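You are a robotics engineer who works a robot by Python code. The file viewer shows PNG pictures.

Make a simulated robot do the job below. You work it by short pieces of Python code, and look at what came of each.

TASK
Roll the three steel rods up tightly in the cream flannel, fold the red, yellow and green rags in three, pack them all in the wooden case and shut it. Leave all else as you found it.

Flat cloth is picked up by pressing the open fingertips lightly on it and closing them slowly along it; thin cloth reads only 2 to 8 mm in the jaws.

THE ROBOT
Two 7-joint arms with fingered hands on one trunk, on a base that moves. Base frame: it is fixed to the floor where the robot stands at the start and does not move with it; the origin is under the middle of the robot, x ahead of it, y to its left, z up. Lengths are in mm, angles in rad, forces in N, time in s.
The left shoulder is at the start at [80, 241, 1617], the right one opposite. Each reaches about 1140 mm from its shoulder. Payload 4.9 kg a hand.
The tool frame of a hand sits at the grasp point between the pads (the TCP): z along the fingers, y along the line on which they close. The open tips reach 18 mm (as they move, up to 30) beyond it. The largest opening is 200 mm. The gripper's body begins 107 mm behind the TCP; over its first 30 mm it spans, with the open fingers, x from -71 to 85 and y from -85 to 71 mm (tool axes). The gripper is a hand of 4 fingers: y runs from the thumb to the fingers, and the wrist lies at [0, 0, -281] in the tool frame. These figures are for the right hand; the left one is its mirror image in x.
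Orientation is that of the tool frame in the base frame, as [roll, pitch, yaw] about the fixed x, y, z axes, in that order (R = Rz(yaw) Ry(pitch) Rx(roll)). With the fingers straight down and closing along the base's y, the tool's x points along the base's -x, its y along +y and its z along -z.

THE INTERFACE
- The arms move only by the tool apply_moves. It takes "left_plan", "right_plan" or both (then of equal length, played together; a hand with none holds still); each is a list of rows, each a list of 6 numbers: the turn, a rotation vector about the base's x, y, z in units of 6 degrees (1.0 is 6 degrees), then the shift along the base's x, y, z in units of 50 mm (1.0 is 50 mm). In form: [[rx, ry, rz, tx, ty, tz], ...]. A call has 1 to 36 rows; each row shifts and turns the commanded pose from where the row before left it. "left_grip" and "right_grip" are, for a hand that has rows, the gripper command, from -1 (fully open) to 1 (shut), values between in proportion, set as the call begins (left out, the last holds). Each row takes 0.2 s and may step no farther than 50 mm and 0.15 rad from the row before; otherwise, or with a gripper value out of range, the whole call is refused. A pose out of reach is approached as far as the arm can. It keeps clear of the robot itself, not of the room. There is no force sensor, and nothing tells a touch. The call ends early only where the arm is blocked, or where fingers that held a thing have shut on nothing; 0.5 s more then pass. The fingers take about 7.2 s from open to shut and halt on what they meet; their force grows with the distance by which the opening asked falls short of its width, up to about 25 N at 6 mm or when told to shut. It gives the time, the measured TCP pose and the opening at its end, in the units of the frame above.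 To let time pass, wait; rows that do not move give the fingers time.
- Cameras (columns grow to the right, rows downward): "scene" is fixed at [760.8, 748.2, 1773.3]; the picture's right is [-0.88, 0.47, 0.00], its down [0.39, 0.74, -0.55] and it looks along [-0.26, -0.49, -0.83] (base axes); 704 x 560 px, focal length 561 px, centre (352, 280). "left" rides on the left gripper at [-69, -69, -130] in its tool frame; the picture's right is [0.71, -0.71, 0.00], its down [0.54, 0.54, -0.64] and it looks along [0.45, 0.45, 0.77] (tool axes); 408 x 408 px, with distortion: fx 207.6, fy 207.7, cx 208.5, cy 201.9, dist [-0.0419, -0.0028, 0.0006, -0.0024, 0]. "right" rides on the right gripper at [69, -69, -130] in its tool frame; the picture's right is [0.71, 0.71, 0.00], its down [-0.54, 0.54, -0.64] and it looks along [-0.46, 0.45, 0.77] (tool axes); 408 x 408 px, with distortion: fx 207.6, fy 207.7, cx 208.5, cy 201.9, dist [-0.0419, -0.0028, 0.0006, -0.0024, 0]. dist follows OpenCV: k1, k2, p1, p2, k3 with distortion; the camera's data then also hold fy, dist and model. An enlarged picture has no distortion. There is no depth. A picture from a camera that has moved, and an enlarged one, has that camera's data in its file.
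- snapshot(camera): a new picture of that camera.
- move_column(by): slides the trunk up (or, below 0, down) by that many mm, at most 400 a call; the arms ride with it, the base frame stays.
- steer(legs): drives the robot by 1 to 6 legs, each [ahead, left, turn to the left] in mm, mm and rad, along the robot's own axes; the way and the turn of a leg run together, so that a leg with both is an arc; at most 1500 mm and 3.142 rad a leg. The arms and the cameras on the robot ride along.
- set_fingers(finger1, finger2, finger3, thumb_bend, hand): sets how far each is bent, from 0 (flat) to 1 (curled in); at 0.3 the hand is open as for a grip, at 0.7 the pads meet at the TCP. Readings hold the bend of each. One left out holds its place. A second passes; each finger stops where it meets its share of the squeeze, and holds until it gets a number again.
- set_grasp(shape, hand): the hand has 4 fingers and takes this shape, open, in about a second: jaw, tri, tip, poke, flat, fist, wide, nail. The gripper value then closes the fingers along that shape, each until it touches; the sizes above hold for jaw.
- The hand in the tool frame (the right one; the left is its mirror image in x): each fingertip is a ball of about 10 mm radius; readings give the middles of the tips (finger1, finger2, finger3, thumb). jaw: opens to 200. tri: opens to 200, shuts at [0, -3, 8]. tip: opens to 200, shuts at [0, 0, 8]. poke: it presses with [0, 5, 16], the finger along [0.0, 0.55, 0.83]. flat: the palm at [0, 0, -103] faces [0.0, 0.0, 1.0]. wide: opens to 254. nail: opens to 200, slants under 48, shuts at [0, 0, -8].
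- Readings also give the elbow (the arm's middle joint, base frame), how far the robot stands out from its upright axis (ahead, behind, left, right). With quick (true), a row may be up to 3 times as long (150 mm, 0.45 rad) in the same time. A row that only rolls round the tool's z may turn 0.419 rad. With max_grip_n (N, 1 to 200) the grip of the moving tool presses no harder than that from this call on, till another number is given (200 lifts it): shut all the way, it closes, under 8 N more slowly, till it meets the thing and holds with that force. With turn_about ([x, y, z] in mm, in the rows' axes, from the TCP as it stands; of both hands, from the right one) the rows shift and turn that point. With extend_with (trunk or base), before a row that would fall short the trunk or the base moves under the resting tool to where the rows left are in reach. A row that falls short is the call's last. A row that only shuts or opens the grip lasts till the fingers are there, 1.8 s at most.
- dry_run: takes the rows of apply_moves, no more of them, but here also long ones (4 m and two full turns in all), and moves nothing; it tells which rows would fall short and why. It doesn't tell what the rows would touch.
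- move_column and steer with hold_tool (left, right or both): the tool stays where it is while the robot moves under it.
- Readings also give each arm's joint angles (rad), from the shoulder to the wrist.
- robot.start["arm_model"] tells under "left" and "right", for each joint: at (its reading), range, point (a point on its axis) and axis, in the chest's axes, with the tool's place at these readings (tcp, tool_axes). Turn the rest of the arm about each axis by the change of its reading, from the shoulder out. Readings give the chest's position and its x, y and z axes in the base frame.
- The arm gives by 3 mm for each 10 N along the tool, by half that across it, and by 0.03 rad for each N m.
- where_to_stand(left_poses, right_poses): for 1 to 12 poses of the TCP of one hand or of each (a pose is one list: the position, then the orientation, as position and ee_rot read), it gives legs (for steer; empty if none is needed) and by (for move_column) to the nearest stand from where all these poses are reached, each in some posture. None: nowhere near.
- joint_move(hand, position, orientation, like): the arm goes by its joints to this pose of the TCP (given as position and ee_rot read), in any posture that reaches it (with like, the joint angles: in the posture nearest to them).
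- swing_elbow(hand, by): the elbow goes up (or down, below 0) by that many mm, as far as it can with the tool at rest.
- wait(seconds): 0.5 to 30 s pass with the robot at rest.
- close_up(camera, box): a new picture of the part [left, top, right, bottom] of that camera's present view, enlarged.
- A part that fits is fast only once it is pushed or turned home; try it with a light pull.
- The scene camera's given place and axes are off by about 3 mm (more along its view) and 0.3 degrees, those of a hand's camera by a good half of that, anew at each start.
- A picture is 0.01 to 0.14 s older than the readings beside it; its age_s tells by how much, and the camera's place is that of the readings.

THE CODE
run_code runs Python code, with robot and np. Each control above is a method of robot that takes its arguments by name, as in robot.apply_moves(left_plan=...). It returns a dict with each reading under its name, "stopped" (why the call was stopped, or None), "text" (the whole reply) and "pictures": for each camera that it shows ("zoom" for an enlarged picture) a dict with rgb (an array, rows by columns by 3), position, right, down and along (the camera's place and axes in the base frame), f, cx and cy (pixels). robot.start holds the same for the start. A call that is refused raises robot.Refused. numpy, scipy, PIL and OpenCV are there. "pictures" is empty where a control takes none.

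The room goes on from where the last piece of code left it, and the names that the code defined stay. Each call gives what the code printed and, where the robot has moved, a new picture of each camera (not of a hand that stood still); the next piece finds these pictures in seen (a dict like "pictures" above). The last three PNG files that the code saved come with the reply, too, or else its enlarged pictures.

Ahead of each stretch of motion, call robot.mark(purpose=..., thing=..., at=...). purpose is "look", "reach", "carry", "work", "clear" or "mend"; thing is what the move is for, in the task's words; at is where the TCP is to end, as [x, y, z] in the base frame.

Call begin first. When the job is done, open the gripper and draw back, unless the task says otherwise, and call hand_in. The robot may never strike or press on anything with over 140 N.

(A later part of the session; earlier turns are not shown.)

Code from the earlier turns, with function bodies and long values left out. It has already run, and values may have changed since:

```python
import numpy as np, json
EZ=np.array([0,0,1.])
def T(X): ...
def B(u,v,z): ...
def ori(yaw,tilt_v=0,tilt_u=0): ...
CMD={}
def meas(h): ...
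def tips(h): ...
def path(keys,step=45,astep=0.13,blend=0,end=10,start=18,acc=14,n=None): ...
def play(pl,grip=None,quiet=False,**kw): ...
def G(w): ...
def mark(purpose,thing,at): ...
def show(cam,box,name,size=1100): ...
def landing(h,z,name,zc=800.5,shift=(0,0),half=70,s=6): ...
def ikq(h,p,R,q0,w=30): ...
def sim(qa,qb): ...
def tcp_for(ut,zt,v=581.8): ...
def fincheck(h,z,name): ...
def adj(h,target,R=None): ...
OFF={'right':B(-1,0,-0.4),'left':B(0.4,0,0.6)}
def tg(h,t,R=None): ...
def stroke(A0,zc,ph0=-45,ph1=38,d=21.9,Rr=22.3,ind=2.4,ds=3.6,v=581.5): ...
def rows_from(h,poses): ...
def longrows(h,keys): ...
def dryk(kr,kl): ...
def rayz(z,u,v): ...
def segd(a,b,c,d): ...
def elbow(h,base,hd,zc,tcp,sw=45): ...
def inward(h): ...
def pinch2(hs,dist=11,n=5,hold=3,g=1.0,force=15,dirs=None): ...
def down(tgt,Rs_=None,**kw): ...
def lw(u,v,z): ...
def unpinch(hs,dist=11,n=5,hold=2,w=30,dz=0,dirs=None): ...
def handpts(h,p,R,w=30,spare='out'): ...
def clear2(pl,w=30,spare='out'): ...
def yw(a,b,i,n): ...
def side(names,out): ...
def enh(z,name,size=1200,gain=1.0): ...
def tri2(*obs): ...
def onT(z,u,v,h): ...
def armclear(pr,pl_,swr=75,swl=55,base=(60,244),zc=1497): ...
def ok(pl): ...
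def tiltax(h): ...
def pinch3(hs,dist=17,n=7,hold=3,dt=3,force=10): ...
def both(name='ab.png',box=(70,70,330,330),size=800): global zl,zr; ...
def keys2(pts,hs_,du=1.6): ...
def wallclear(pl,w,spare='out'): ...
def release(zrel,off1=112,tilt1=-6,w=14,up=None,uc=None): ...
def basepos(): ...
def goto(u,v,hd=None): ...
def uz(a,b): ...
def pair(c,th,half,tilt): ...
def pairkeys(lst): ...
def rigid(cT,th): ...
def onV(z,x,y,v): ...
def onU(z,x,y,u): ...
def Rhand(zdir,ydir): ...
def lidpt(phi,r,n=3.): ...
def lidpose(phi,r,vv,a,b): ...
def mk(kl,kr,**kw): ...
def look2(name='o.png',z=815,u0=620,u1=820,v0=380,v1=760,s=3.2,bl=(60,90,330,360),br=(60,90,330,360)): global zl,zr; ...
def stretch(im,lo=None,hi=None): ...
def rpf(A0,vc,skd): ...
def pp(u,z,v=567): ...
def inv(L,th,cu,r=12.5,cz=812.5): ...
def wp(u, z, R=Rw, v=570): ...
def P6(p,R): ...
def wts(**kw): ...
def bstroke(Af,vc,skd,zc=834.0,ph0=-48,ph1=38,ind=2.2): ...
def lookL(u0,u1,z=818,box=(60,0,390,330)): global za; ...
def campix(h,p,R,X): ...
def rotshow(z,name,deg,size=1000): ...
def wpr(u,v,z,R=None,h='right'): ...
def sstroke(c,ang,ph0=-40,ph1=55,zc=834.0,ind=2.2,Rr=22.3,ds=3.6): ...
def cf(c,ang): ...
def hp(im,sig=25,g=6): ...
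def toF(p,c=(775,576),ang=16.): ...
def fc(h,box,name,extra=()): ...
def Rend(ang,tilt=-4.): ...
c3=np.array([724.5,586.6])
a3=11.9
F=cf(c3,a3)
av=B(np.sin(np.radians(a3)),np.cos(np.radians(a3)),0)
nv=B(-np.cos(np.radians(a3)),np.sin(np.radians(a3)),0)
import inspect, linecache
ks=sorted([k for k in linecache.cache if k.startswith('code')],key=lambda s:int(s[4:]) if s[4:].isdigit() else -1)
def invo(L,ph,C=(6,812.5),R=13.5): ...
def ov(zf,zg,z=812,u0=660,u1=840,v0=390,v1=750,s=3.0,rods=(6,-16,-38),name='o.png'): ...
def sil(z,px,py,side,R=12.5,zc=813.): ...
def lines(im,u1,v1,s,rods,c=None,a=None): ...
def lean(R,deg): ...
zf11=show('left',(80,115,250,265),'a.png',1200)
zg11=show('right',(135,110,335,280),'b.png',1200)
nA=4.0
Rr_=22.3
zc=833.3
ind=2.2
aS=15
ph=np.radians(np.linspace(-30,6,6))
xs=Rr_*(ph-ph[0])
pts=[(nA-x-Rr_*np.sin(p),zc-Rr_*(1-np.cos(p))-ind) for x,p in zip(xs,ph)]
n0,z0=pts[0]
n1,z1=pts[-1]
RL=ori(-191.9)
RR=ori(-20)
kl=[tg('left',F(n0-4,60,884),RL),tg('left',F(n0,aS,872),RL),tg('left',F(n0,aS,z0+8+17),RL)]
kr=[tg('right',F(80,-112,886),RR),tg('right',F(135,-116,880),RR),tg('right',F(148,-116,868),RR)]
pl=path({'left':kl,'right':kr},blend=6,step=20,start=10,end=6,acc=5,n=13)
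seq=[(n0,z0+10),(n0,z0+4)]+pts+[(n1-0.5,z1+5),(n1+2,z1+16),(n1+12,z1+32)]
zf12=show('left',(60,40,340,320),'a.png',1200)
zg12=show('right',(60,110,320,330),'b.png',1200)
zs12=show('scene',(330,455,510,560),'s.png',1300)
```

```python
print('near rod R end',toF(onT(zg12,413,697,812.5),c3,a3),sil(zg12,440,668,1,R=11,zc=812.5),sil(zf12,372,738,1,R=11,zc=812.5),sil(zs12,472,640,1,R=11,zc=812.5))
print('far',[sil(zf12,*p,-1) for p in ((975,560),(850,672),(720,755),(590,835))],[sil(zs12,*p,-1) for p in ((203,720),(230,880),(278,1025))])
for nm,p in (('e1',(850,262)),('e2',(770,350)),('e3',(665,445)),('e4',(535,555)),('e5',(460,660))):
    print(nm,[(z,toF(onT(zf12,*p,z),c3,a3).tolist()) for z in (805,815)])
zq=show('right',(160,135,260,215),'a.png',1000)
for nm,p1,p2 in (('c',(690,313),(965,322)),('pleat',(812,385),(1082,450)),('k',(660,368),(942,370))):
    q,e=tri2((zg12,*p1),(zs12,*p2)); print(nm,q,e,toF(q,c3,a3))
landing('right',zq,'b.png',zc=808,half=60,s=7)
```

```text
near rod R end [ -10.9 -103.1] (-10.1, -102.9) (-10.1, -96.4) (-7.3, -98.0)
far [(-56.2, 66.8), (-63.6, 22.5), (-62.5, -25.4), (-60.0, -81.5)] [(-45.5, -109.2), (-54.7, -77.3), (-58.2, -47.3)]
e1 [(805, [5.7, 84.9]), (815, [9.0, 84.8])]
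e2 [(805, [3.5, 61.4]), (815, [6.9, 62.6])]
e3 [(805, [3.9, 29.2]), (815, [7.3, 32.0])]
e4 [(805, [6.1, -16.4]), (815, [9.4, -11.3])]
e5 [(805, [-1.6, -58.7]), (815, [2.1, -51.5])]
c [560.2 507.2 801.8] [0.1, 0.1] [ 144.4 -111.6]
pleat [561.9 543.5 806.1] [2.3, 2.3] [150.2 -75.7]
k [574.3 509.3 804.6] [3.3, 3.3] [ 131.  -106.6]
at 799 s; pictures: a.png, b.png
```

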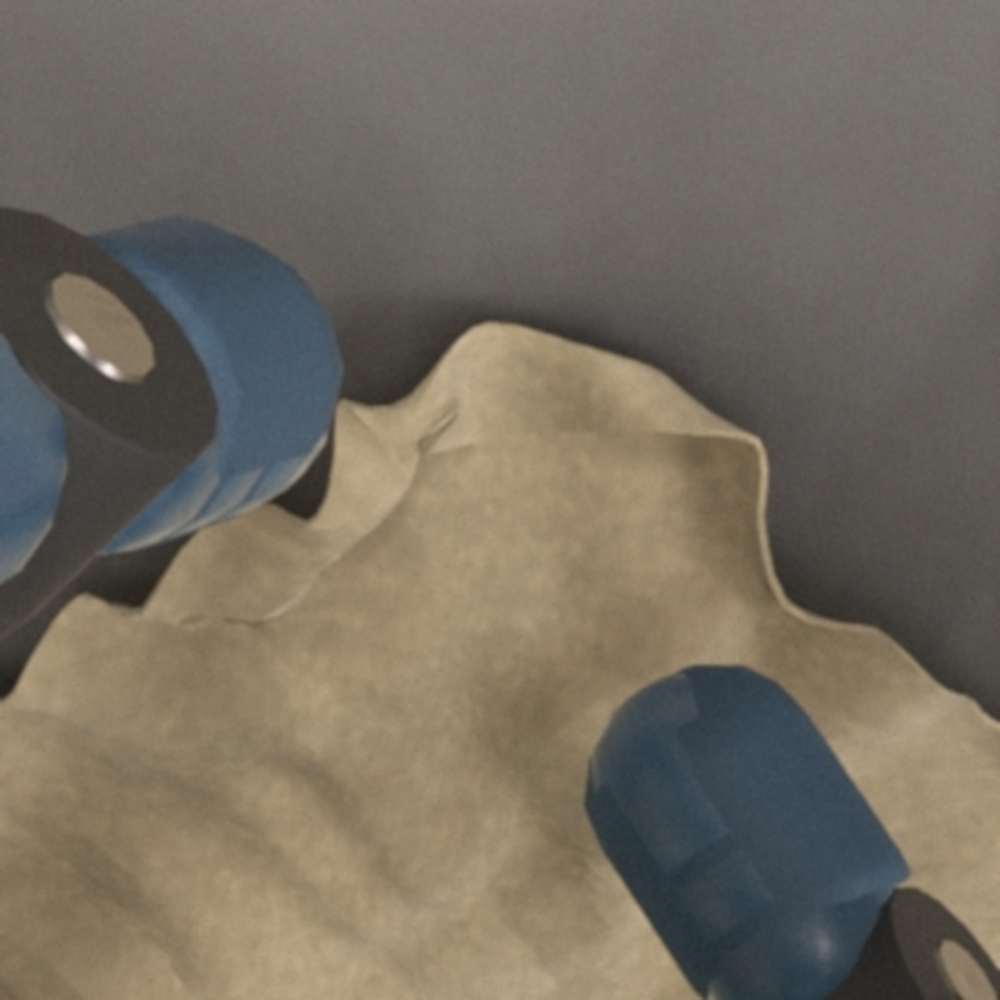

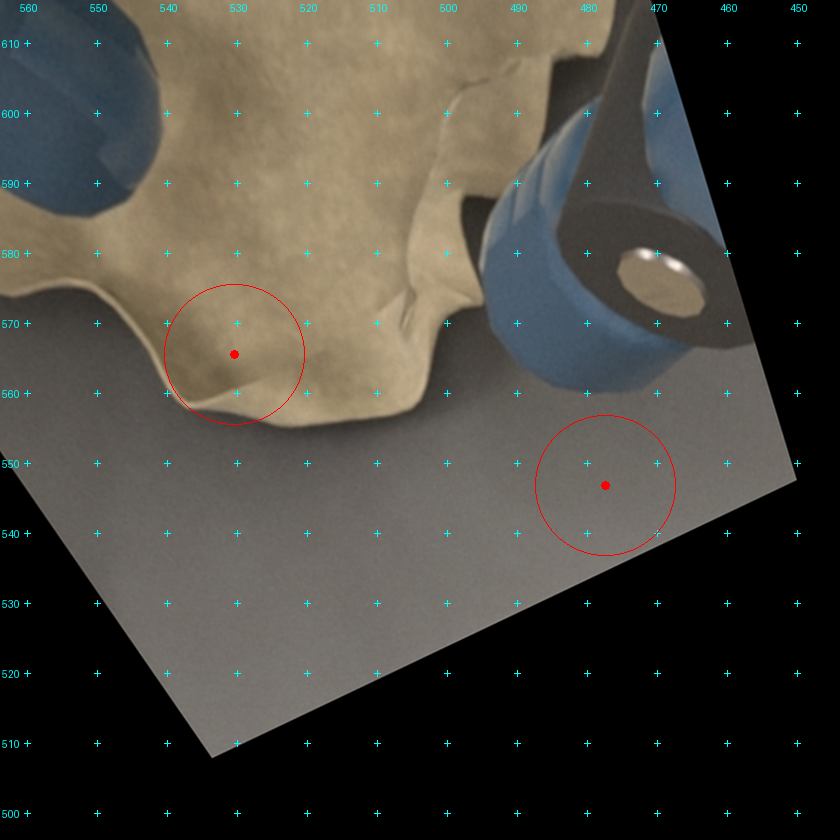

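```python
for h in ('left','right'): OFF[h]=meas(h)[0]-CMD[h][0]
RL=ori(-192);RR=ori(-20)
kl=[tg('left',F(50,90,884),RL),tg('left',F(105,138,872),RL),tg('left',F(110,142,850),RL)]
kr=[tg('right',(568,518,864),RR),tg('right',(579,529,852),RR),tg('right',(579.5,529.5,836),RR)]
pl=path({'left':kl,'right':kr},blend=8,step=28,start=10,end=5,acc=6,n=12)
print(len(pl['left']),ok(pl),clear2(pl,70,'out'))
mark('reach','cream flannel: corners of its outer flap',B(579.5,529.5,818))
r=play(pl,grip={'left':G(36),'right':G(54)})
zg13=show('right',(125,95,295,265),'x.png',900); landing('right',zg13,'a.png',zc=804,half=60,s=7)
zf13=show('left',(140,115,270,245),'b.png',900); landing('left',zf13,'c.png',zc=808,half=50,s=8)
```

```text
12 True [40, 47, 58, 73, 66, 59, 54, 53, 56, 58, 58, 59]
left t=802.2 T [646.4 748.4 850.1] err [ 1.8 -0.3 -1.2] rot err 0.4 w 37.0 tip bend [0.0, 0.63, 0.0, 0.62] q [0.744, 1.318, -2.199, 1.728, 1.161, -1.016, -0.585]
right t=802.2 T [580.1 530.3 835.7] err [ 0.3  1.6 -0.5] rot err 0.4 w 52.9 tip bend [0.0, 0.59, 0.0, 0.59] q [0.433, 1.194, -2.131, 1.731, 1.058, -1.124, 0.291]
at 802 s; pictures: scene, right, left, a.png, b.png, c.png
```

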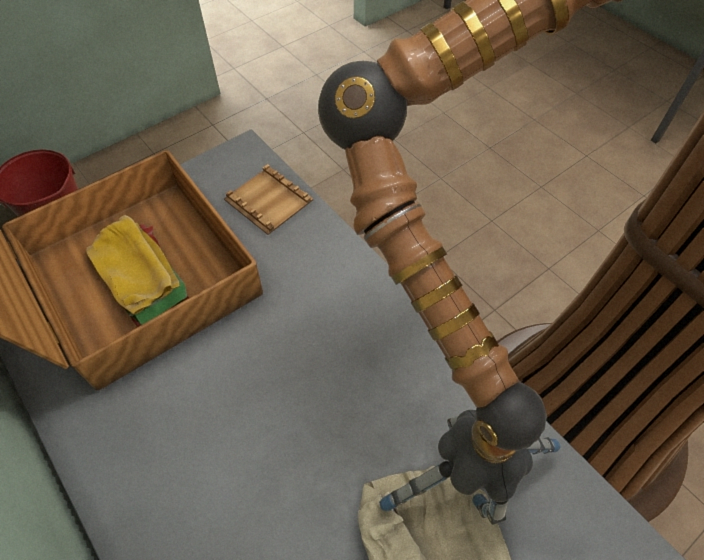

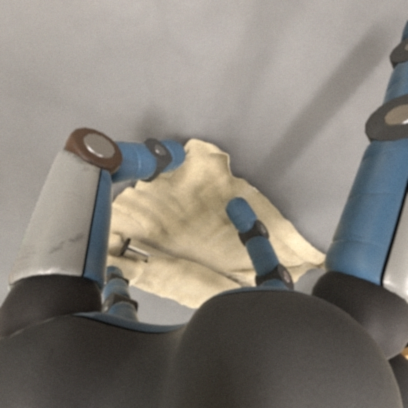

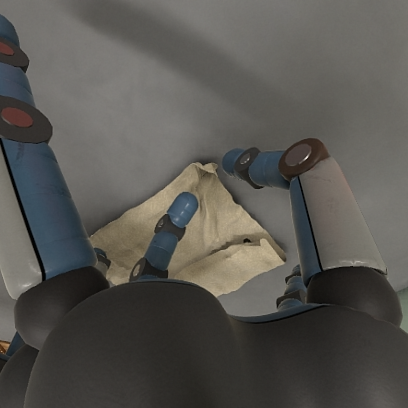

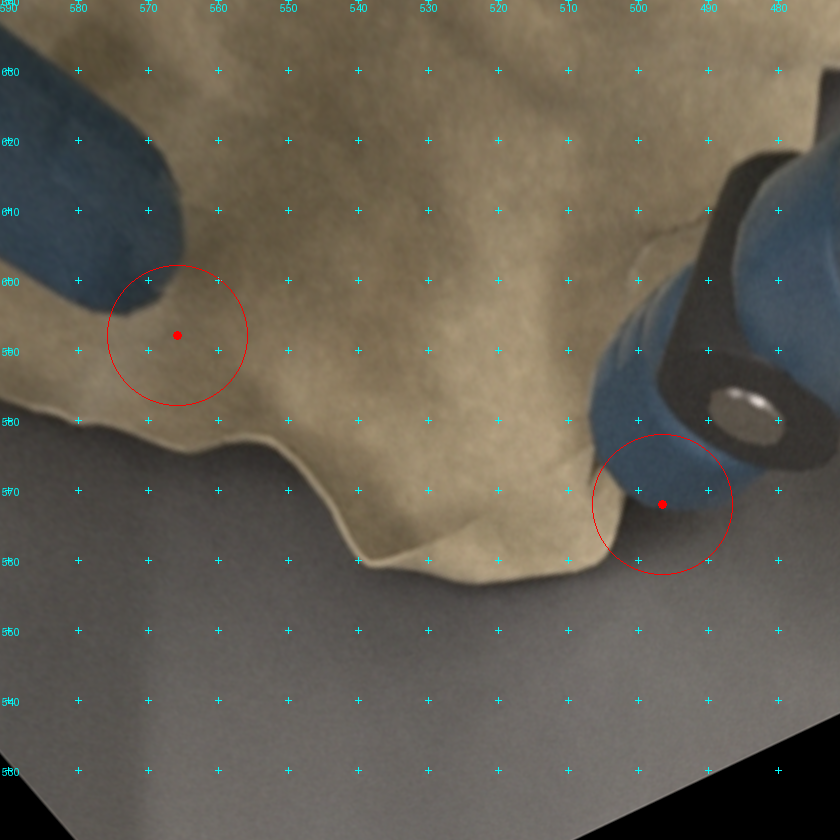

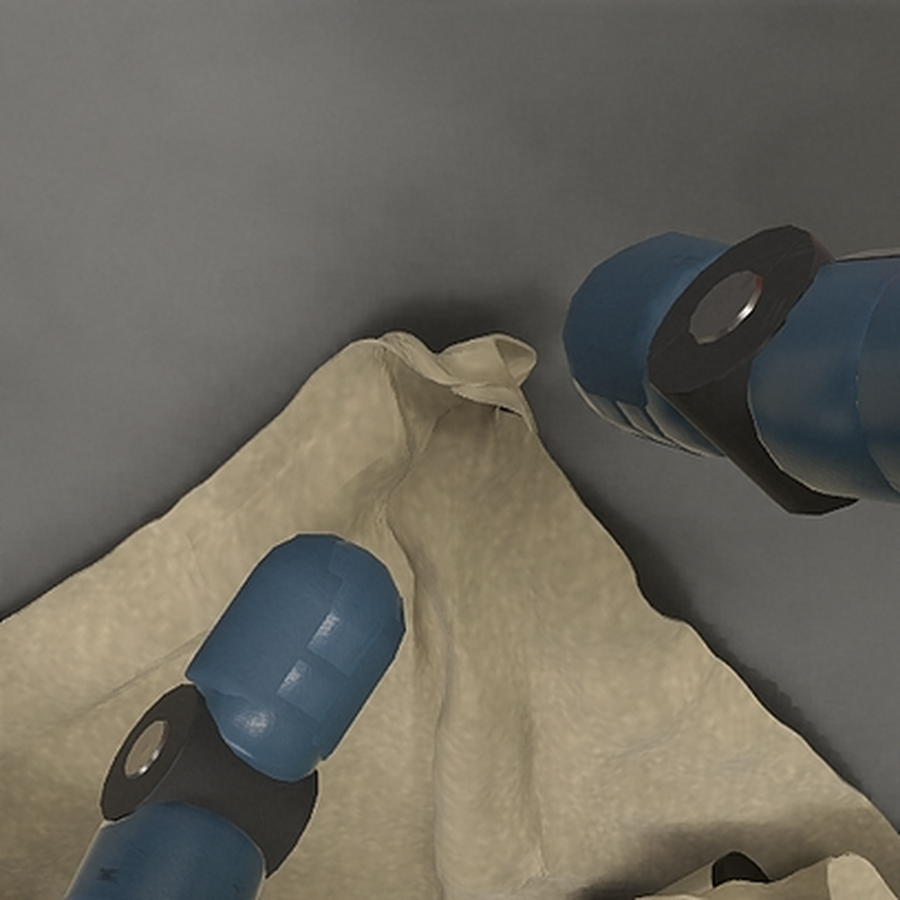

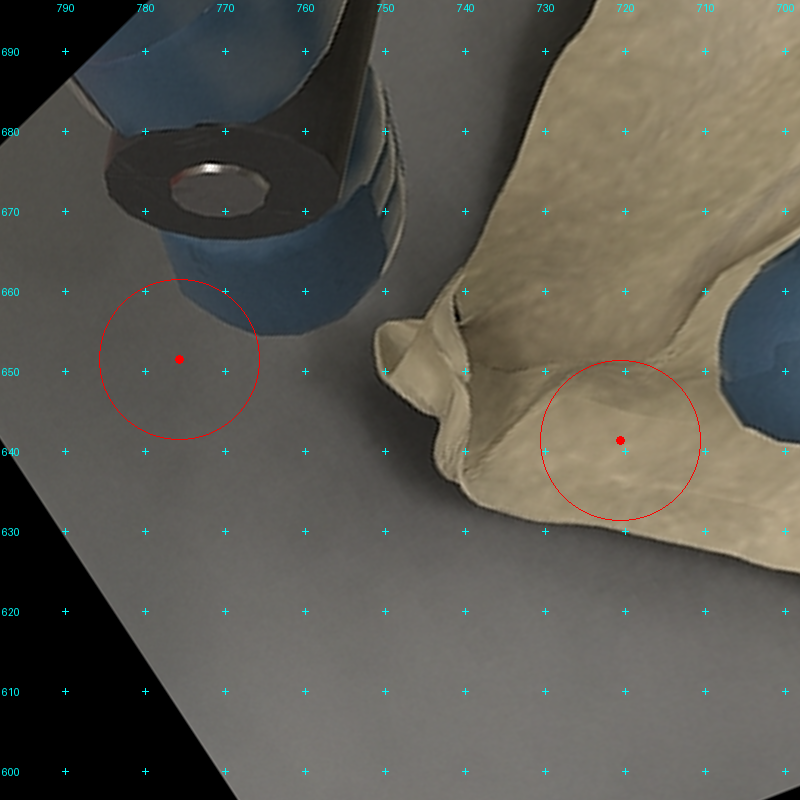

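```python
for h in ('left','right'): OFF[h]=meas(h)[0]-CMD[h][0]
kl=[tg('left',(644.5,743,832),RL),tg('left',(644.5,742,819),RL)]
kr=[tg('right',(579.5,521,828),RR),tg('right',(579.5,520.5,817.8),RR)]
r=play(path({'left':kl,'right':kr},blend=2,step=14,start=10,end=3,acc=4))
print(np.round(tips('left')[[1,3]],1),np.round(tips('right')[[1,3]],1))
pL,RLc=CMD['left'];pR,RRc=CMD['right'];dL=inward('left');dR=inward('right')
rl=[(pL+dL*9*min(1,(i+1)/6),RLc) for i in range(12)]
rr=[(pR+dR*20*min(1,(i+1)/9.5),RRc) for i in range(12)]
for z,o in ((3,0.5),(9,2),(17,5),(24,8)):
    rl.append((rl[11][0]+EZ*z-nv*o*0.2-av*o*0.6,RLc)); rr.append((rr[11][0]+EZ*z-av*o*1.1,RRc))
mark('work','cream flannel: wrap its outer flap over the rods',rl[-1][0])
r=play({'left':rl,'right':rr},grip={'left':1.0,'right':1.0},max_grip_n=14)
print(r['right_fingertips'],r['left_fingertips'])
both('ab.png',box=(110,90,300,280),size=800)
```

```text
left t=803.7 T [644.1 741.2 819.4] err [ 1.4 -1.1 -0.8] rot err 0.3 w 37.4 tip bend [0.0, 0.63, 0.0, 0.62] q [0.714, 1.272, -2.224, 1.667, 1.136, -0.986, -0.583]
right t=803.7 T [579.1 520.5 819.5] err [-0.   1.6  1.2] rot err 0.4 w 53.9 tip bend [0.0, 0.6, 0.0, 0.59] q [0.443, 1.182, -2.157, 1.709, 1.042, -1.096, 0.281]
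[[638.6 714.8 811.5]
 [649.2 768.5 811.3]] [[590.7 554.4 811.7]
 [567.1 486.8 810.6]]
left t=807.4 T [643.1 728.  843.5] err [ 1.6 -0.5 -0.7] rot err 0.3 w 0.0 tip bend [0.26, 0.69, 0.24, 0.7] q [0.71, 1.295, -2.194, 1.717, 1.143, -1.026, -0.552]
right t=807.4 T [584.7 530.5 842.2] err [ 0.4  1.5 -0.1] rot err 0.4 w 0.0 tip bend [0.24, 0.68, 0.21, 0.7] q [0.436, 1.201, -2.119, 1.735, 1.065, -1.134, 0.284]
[[118.0, -0.1, 4.9], [-0.7, 12.4, 9.0], [-123.6, 0.2, 3.1], [-0.8, -5.2, 10.2]] [[-116.4, -0.6, 6.2], [0.0, 8.6, 9.3], [117.6, -0.4, 6.5], [0.6, -9.8, 9.2]]
at 807 s; pictures: scene, right, left, ab.png
```

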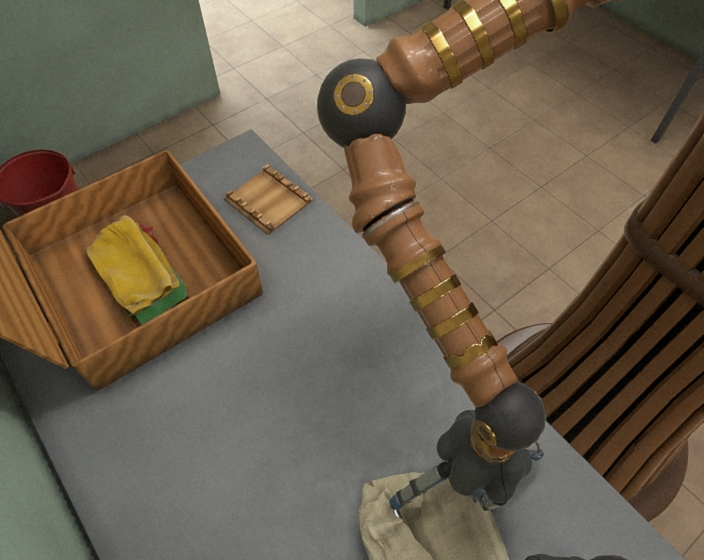

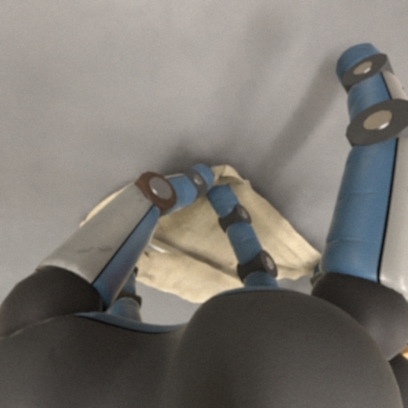

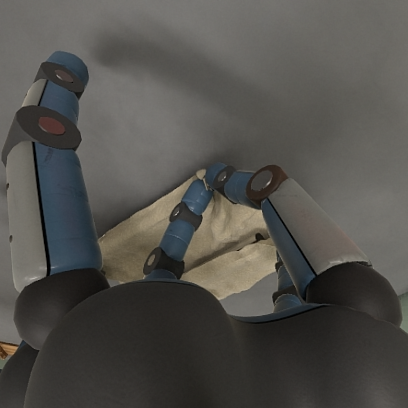

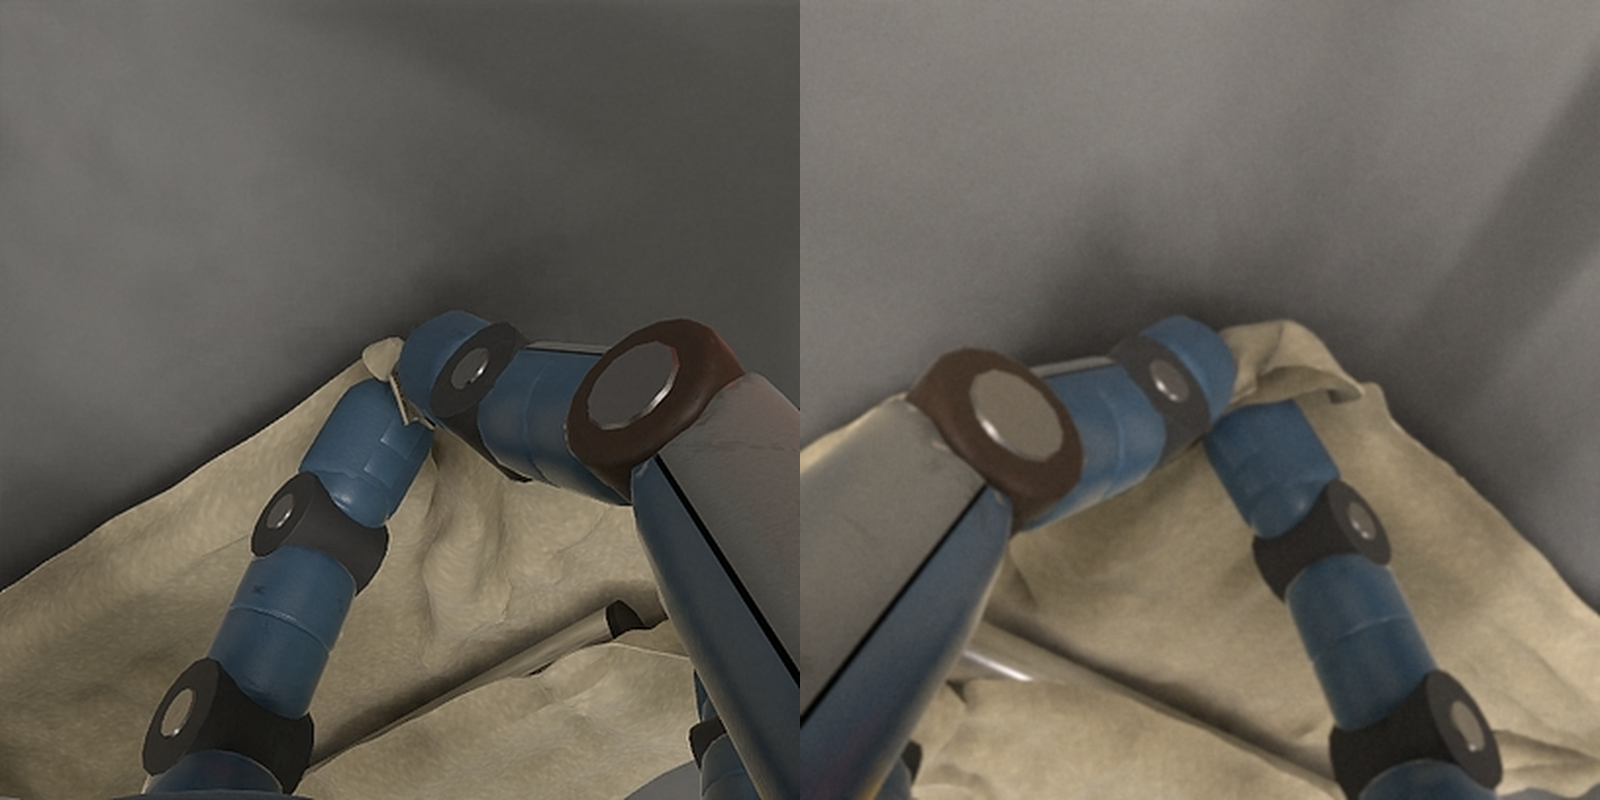

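```python
for h in ('left','right'): OFF[h]=meas(h)[0]-CMD[h][0]
print(toF(T(meas('left')[0]),c3,a3),toF(T(meas('right')[0]),c3,a3))
C0=(-10,812.5)
kl=[];kr=[]
for ph,al,ar,yr in ((32,121,-85,-19),(52,120,-86,-17),(72,119,-87,-15),(88,118,-87,-14)):
    n,z=invo(117,ph,C=C0); kl.append(tg('left',F(n,al,z),ori(-191)))
    n,z=invo(129,ph,C=C0); kr.append(tg('right',F(n,ar,z),ori(yr)))
pl=path({'left':kl,'right':kr},blend=5,step=24,start=8,end=8,acc=6)
print(len(pl['left']),ok(pl),min(clear2(pl,4,'in')),[np.round(T(p)).tolist() for p,_ in kl])
r=play(pl)
print(r['right_fingertips'],r['left_fingertips'])
zf=show('left',(90,120,290,290),'a.png',1100); zg=show('right',(90,95,330,305),'b.png',1100); zs=show('scene',(330,455,510,560),'s.png',1100)
```

```text
[108.8 121.6] [125.3 -83.7]
9 True 67 [[660.0, 724.0, 870.0], [684.0, 718.0, 897.0], [714.0, 710.0, 914.0], [740.0, 704.0, 919.0]]
left t=809.7 T [742.5 703.2 917.3] err [ 2.  -0.8 -1.6] rot err 0.3 w 0.0 tip bend [0.26, 0.69, 0.26, 0.7] q [0.599, 1.368, -2.032, 1.548, 1.354, -1.11, -0.707]
right t=809.7 T [699.  502.8 930.4] err [-0.   1.3  0.1] rot err 0.3 w 0.0 tip bend [0.26, 0.69, 0.26, 0.7] q [0.445, 1.351, -1.993, 1.62, 1.306, -1.166, -0.058]
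[[116.1, -0.9, 6.5], [-0.7, 12.4, 9.0], [-116.1, -0.3, 6.7], [-0.8, -5.2, 10.2]] [[-116.4, -0.6, 6.2], [0.0, 8.6, 9.3], [116.8, -0.1, 5.5], [0.6, -9.8, 9.2]]
at 810 s; pictures: scene, right, left, a.png, b.png, s.png
```

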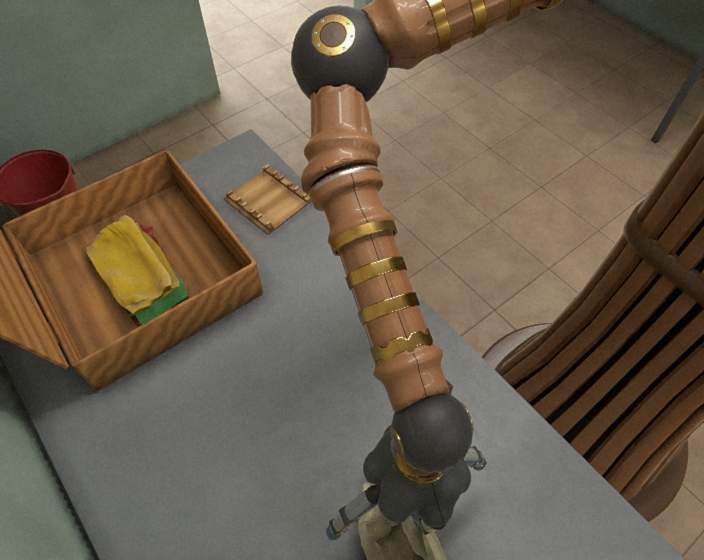

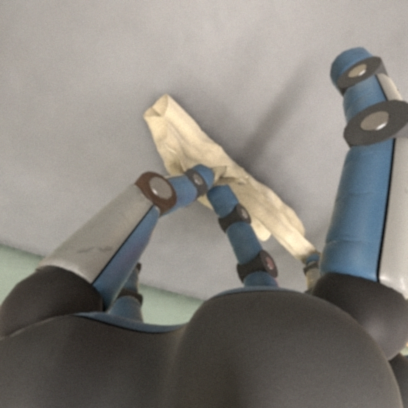

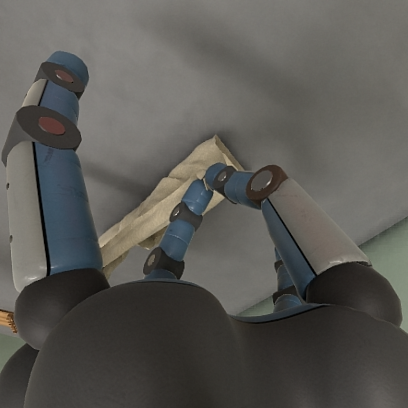

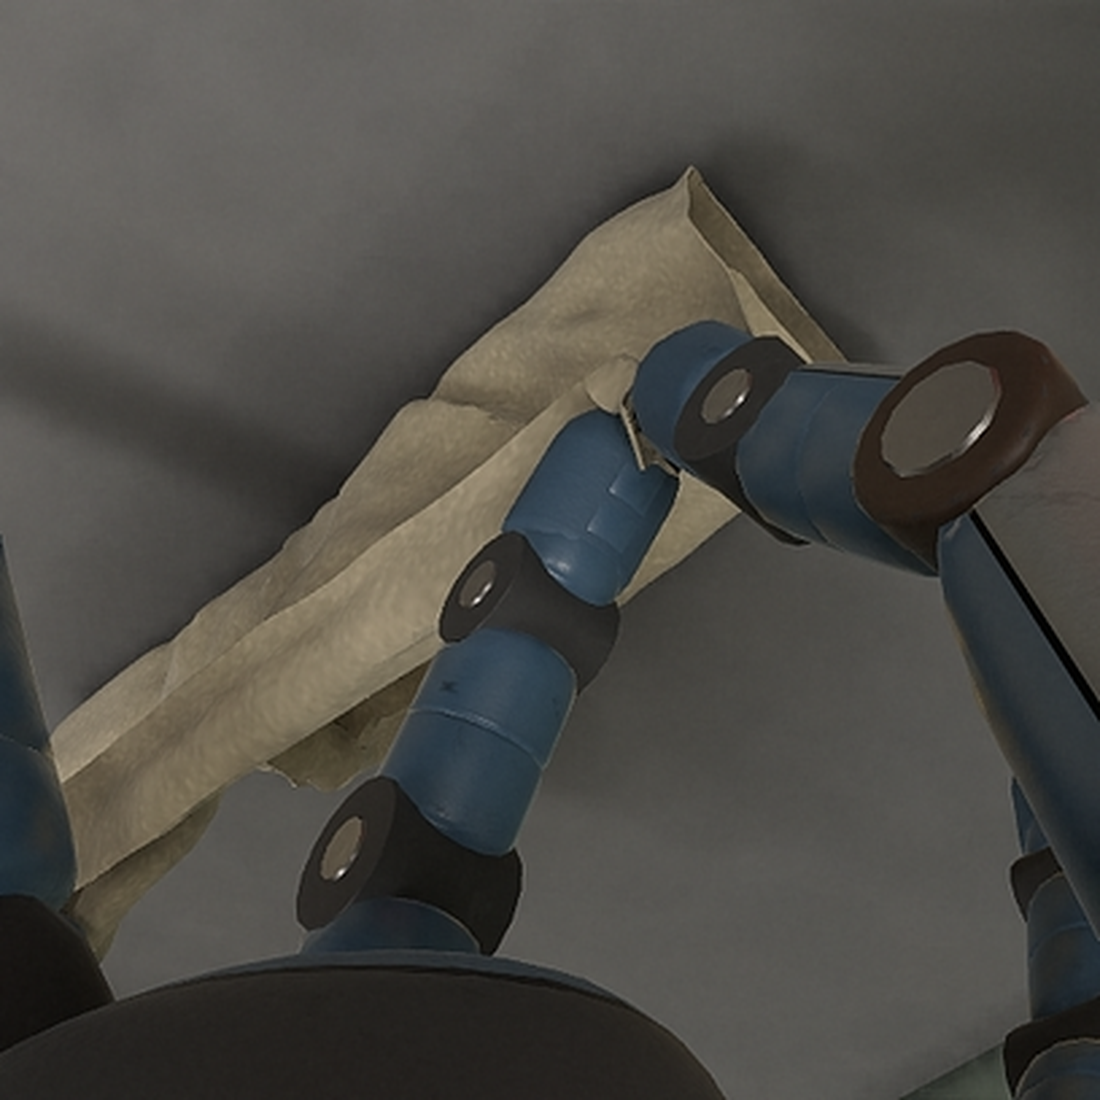

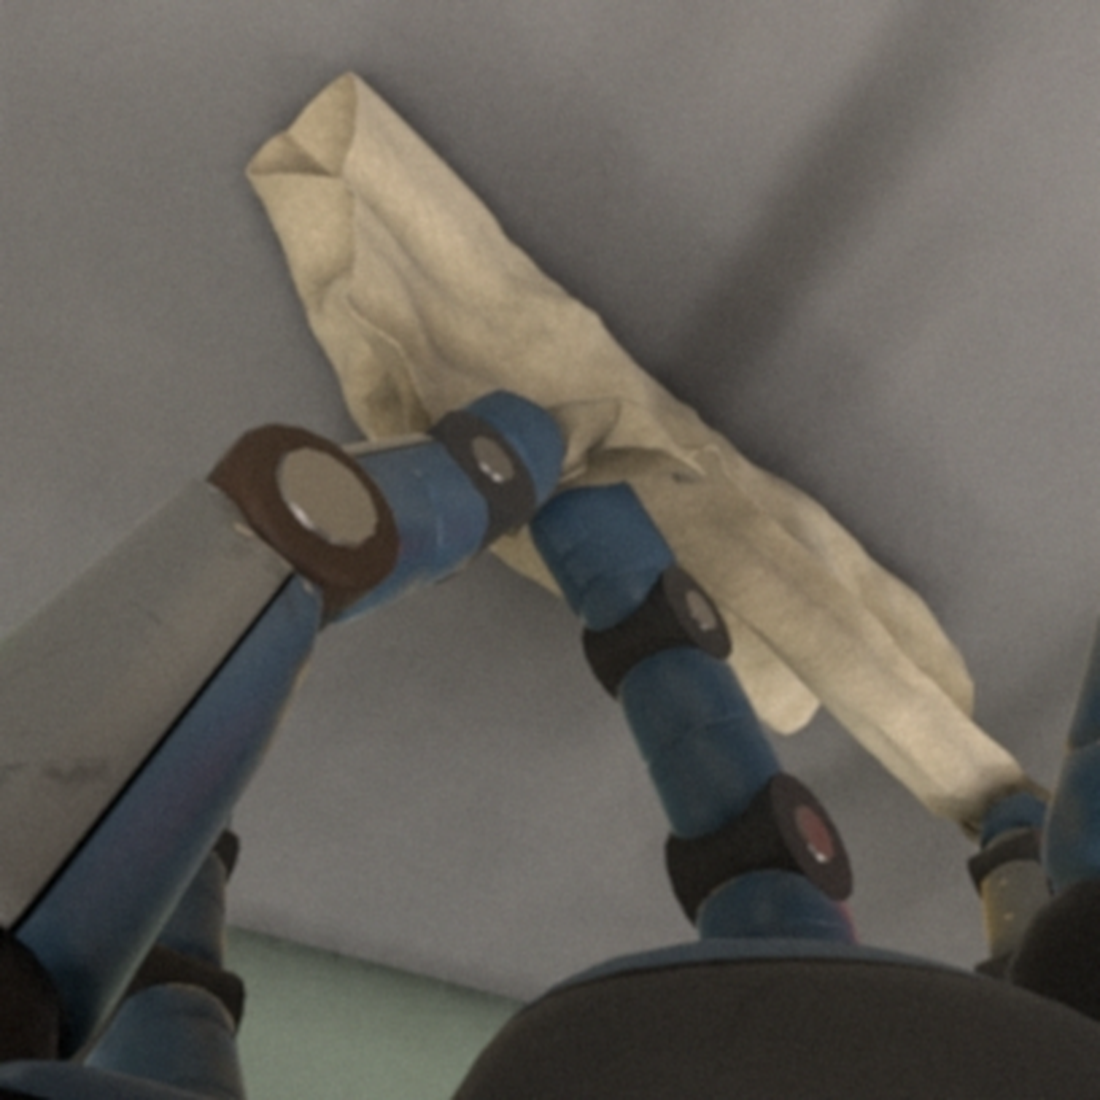

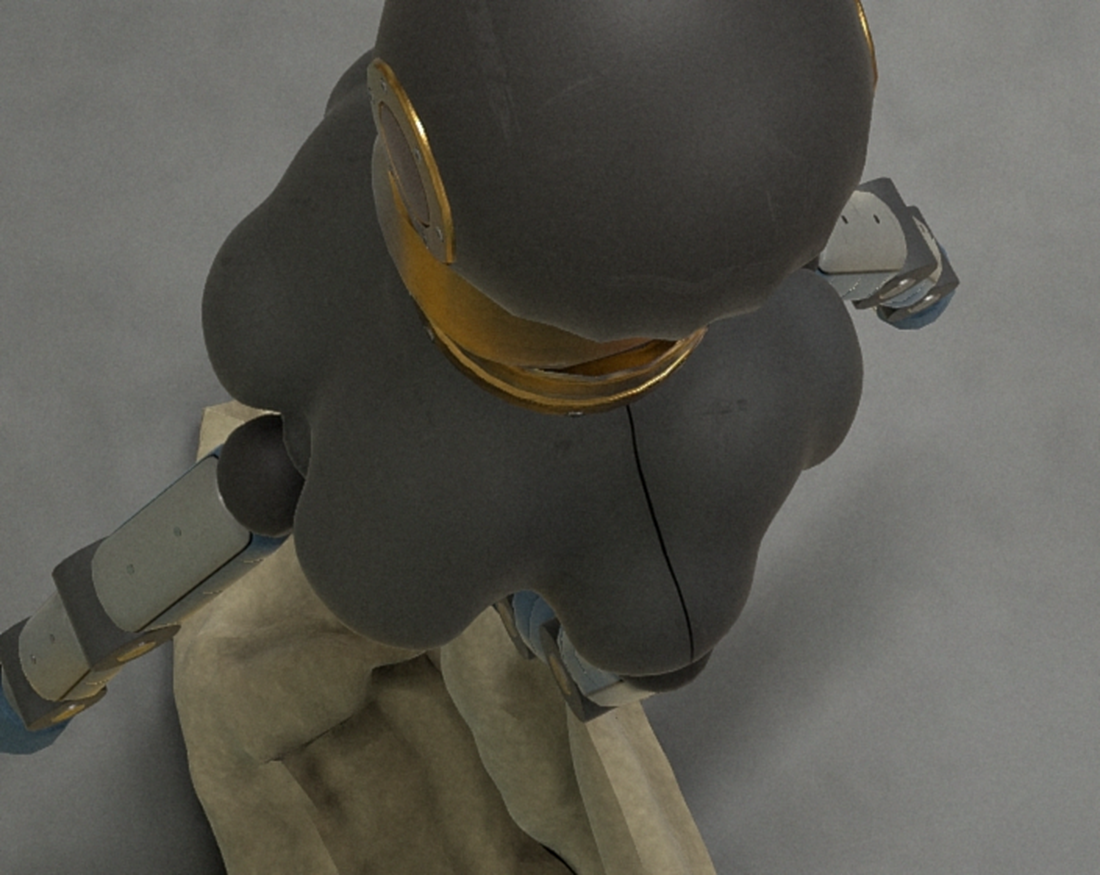

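```python
print('near',[sil(zg,*p,1,R=12.5) for p in ((420,140),(510,240),(595,312),(700,420),(800,490),(920,595))],[sil(zf,*p,1,R=12.5) for p in ((600,225),(490,335),(400,410),(280,550),(170,645),(70,715))])
print('far',[sil(zs,*p,-1) for p in ((175,680),(190,780),(225,870))],[sil(zf,*p,-1) for p in ((740,515),(630,598),(370,775))],[sil(zg,*p,-1) for p in ((300,300),(360,425),(500,555),(555,595),(770,725))])
```

```text
near [(-5.0, -129.3), (-8.6, -95.4), (-7.4, -63.6), (-10.4, -14.1), (-5.3, 30.5), (-3.9, 100.7)] [(-6.4, 101.8), (-7.9, 63.0), (-6.2, 30.4), (-12.1, -30.8), (-10.9, -86.6), (-5.6, -138.0)]
far [(-52.4, -93.3), (-59.5, -70.3), (-60.8, -47.8)] [(-62.8, 69.7), (-64.2, 26.6), (-62.2, -93.7)] [(-35.1, -127.4), (-56.7, -90.5), (-66.1, -23.3), (-66.6, 3.9), (-58.6, 119.2)]
at 810 s; pictures: none, as the robot has not moved
```

```python
kl=[];kr=[]
for ph,yr in ((108,-13),(128,-12),(148,-12),(166,-12),(180,-12)):
    n,z=invo(116,ph,C=C0); kl.append(tg('left',F(n,118,z),ori(-191)))
    n,z=invo(128,ph,C=C0); kr.append(tg('right',F(n,-87,z),ori(yr)))
kl.append(tg('left',F(-82,118,828),ori(-191))); kr.append(tg('right',F(-95,-87,826),ori(-12)))
pl=path({'left':kl,'right':kr},blend=4,step=24,start=8,end=5,acc=6)
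print(len(pl['left']),ok(pl),min(clear2(pl,4,'in')))
r=play(pl)
print(r['right_fingertips'],r['left_fingertips'])
zf=show('left',(60,70,270,290),'a.png',1100); zg=show('right',(90,0,360,290),'b.png',1100)
ov(zf,zg,z=812,s=3.0,rods=(-10,-32,-54))
```

```text
10 True 67
left t=812.2 T [829.7 685.1 827.3] err [ 2.2 -0.6 -1.4] rot err 0.3 w 0.0 tip bend [0.26, 0.69, 0.26, 0.7] q [0.365, 1.21, -1.979, 1.012, 1.45, -1.04, -1.0]
right t=812.2 T [798.9 481.5 825.8] err [-0.2  1.1 -0.3] rot err 0.3 w 0.0 tip bend [0.26, 0.68, 0.26, 0.7] q [0.284, 1.201, -1.976, 1.077, 1.395, -1.052, -0.452]
[[116.1, -0.9, 6.5], [-0.7, 12.4, 9.0], [-116.1, -0.3, 6.7], [-0.8, -5.2, 10.2]] [[-116.4, -0.6, 6.2], [0.0, 8.6, 9.3], [116.8, -0.1, 5.5], [0.6, -9.8, 9.2]]
at 812 s; pictures: scene, right, left, a.png, b.png, o.png
```

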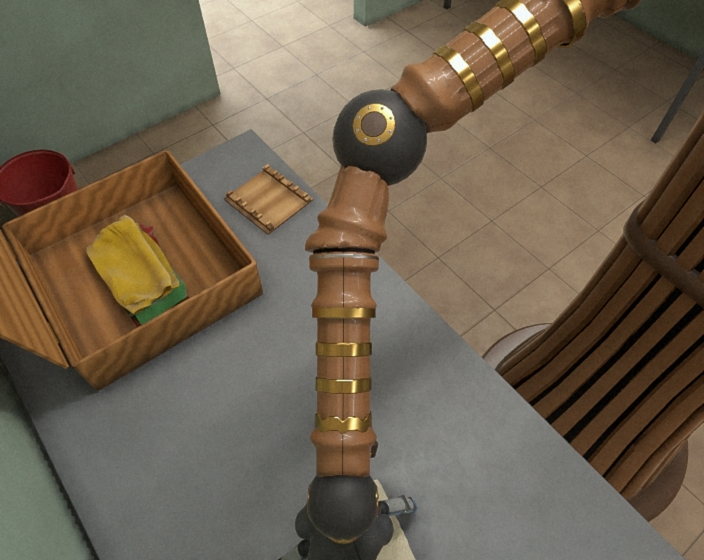

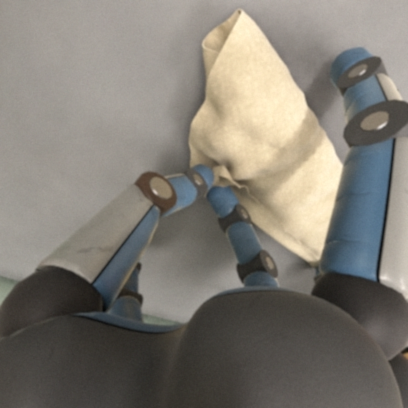

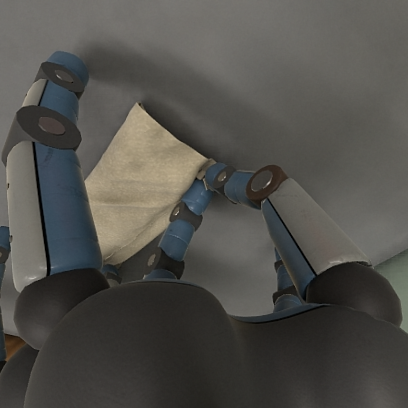

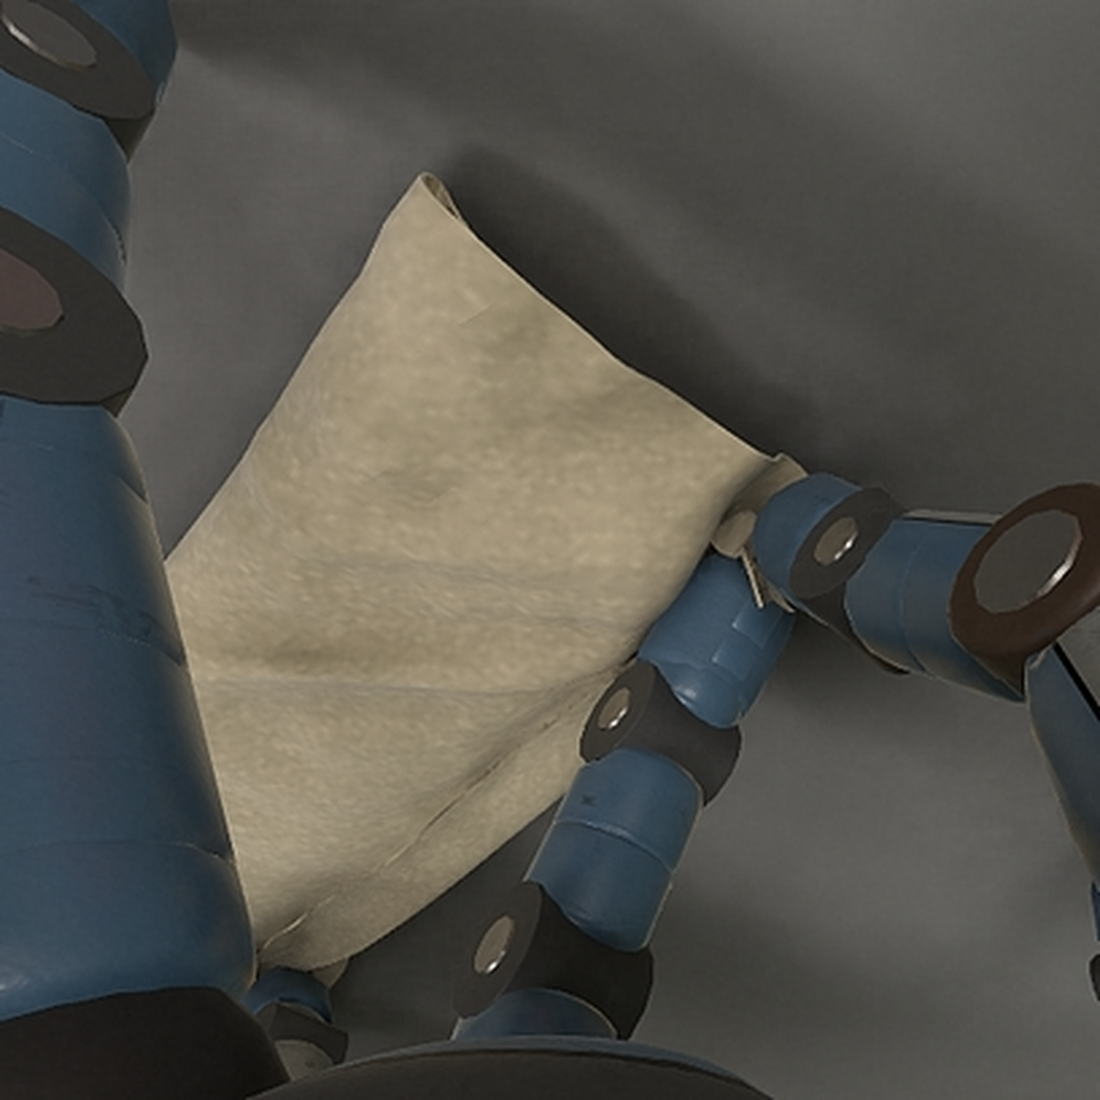

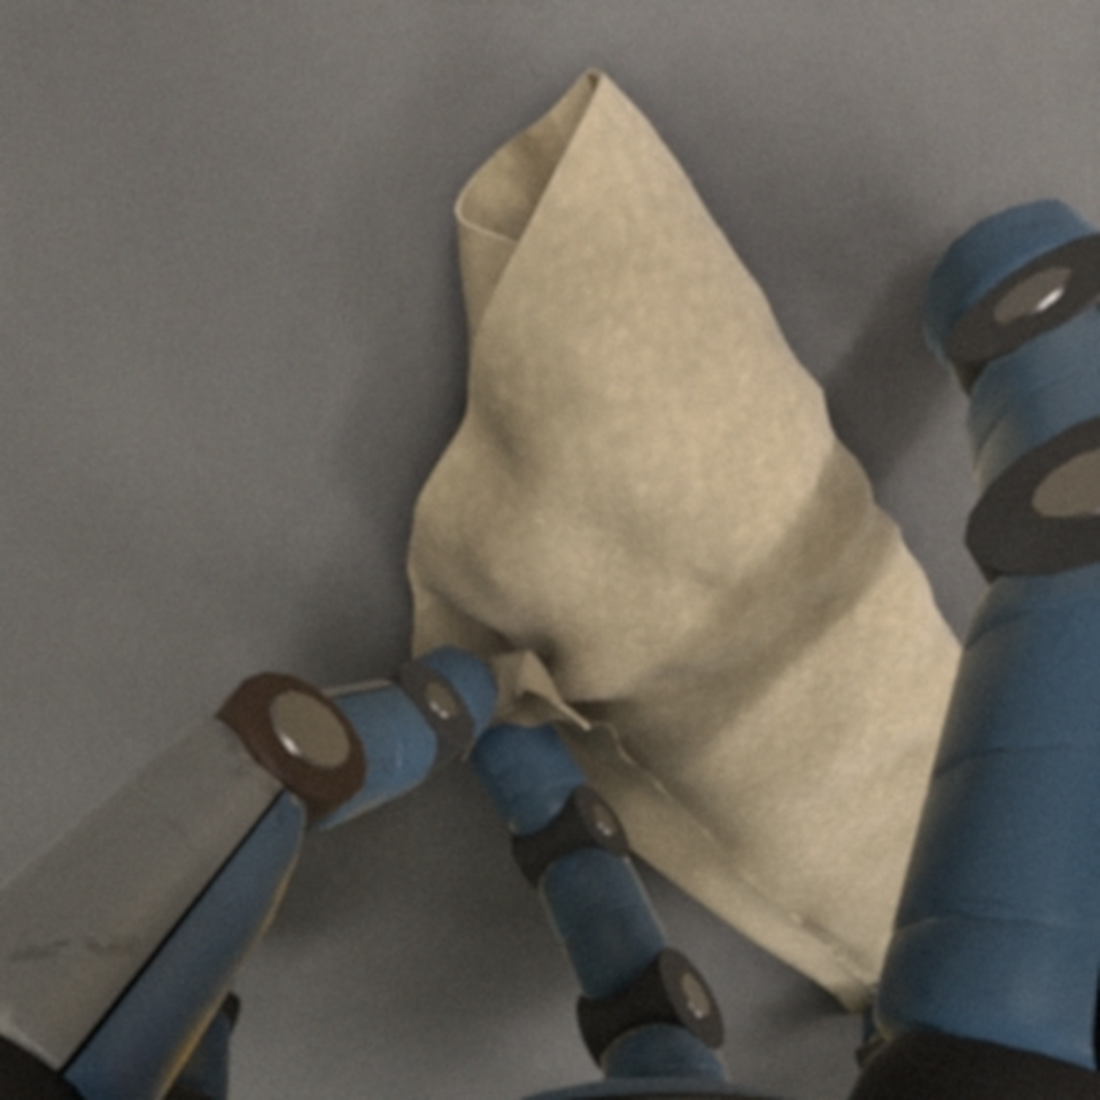

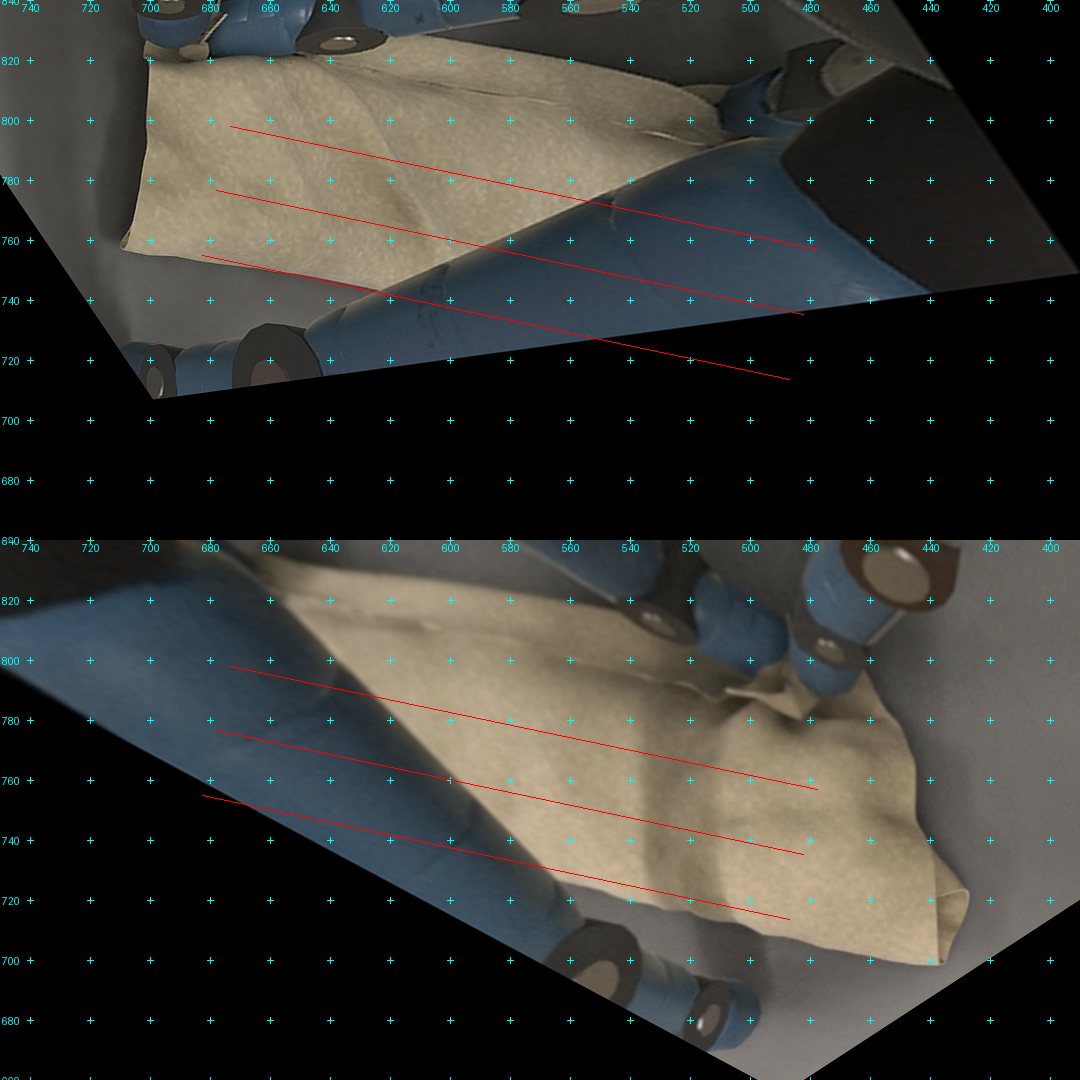

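```python
pL,RLc=CMD['left'];pR,RRc=CMD['right'];dL=inward('left');dR=inward('right')
rl=[];rr=[]
for i in range(10):
    f=min(1,(i+1)/3); g=max(0,min(1,(i-2)/5))
    rl.append((pL-nv*(2*f+10*g)+EZ*(-3*f+16*g)+av*3*f,RLc)); rr.append((pR-nv*(2*f+4*g)+EZ*(-2*f+17*g)-av*3*f,RRc))
pl={'left':rl,'right':rr}
print(clear2(pl,60,'in'))
mark('clear','cream flannel: outer flap laid round the rods',rl[-1][0])
r=play(pl,grip={'left':G(60),'right':G(60)})
zf=show('left',(60,70,270,290),'a.png',1100); zg=show('right',(120,40,360,290),'b.png',1100)
ov(zf,zg,z=808,u0=680,u1=860,s=3.0,rods=(-21,-43,-65))
print(np.round(tips('left')[[1,3]],1),np.round(tips('right')[[1,3]],1))
```

```text
[42, 43, 45, 45, 45, 45, 45, 45, 45, 45]
left t=814.2 T [842.3 685.1 840.3] err [ 2.6 -1.  -1.4] rot err 0.3 w 60.0 tip bend [0.0, 0.58, 0.0, 0.58] q [0.354, 1.218, -1.953, 0.984, 1.463, -1.061, -1.026]
right t=814.2 T [804.3 477.7 840.4] err [ 0.   1.4 -0.7] rot err 0.3 w 60.3 tip bend [0.0, 0.58, 0.0, 0.58] q [0.298, 1.216, -1.962, 1.096, 1.396, -1.073, -0.454]
[[834.5 646.5 832.2]
 [849.7 724.2 832.2]] [[813.  516.4 831.6]
 [796.3 438.2 832.8]]
at 814 s; pictures: scene, right, left, a.png, b.png, o.png
```

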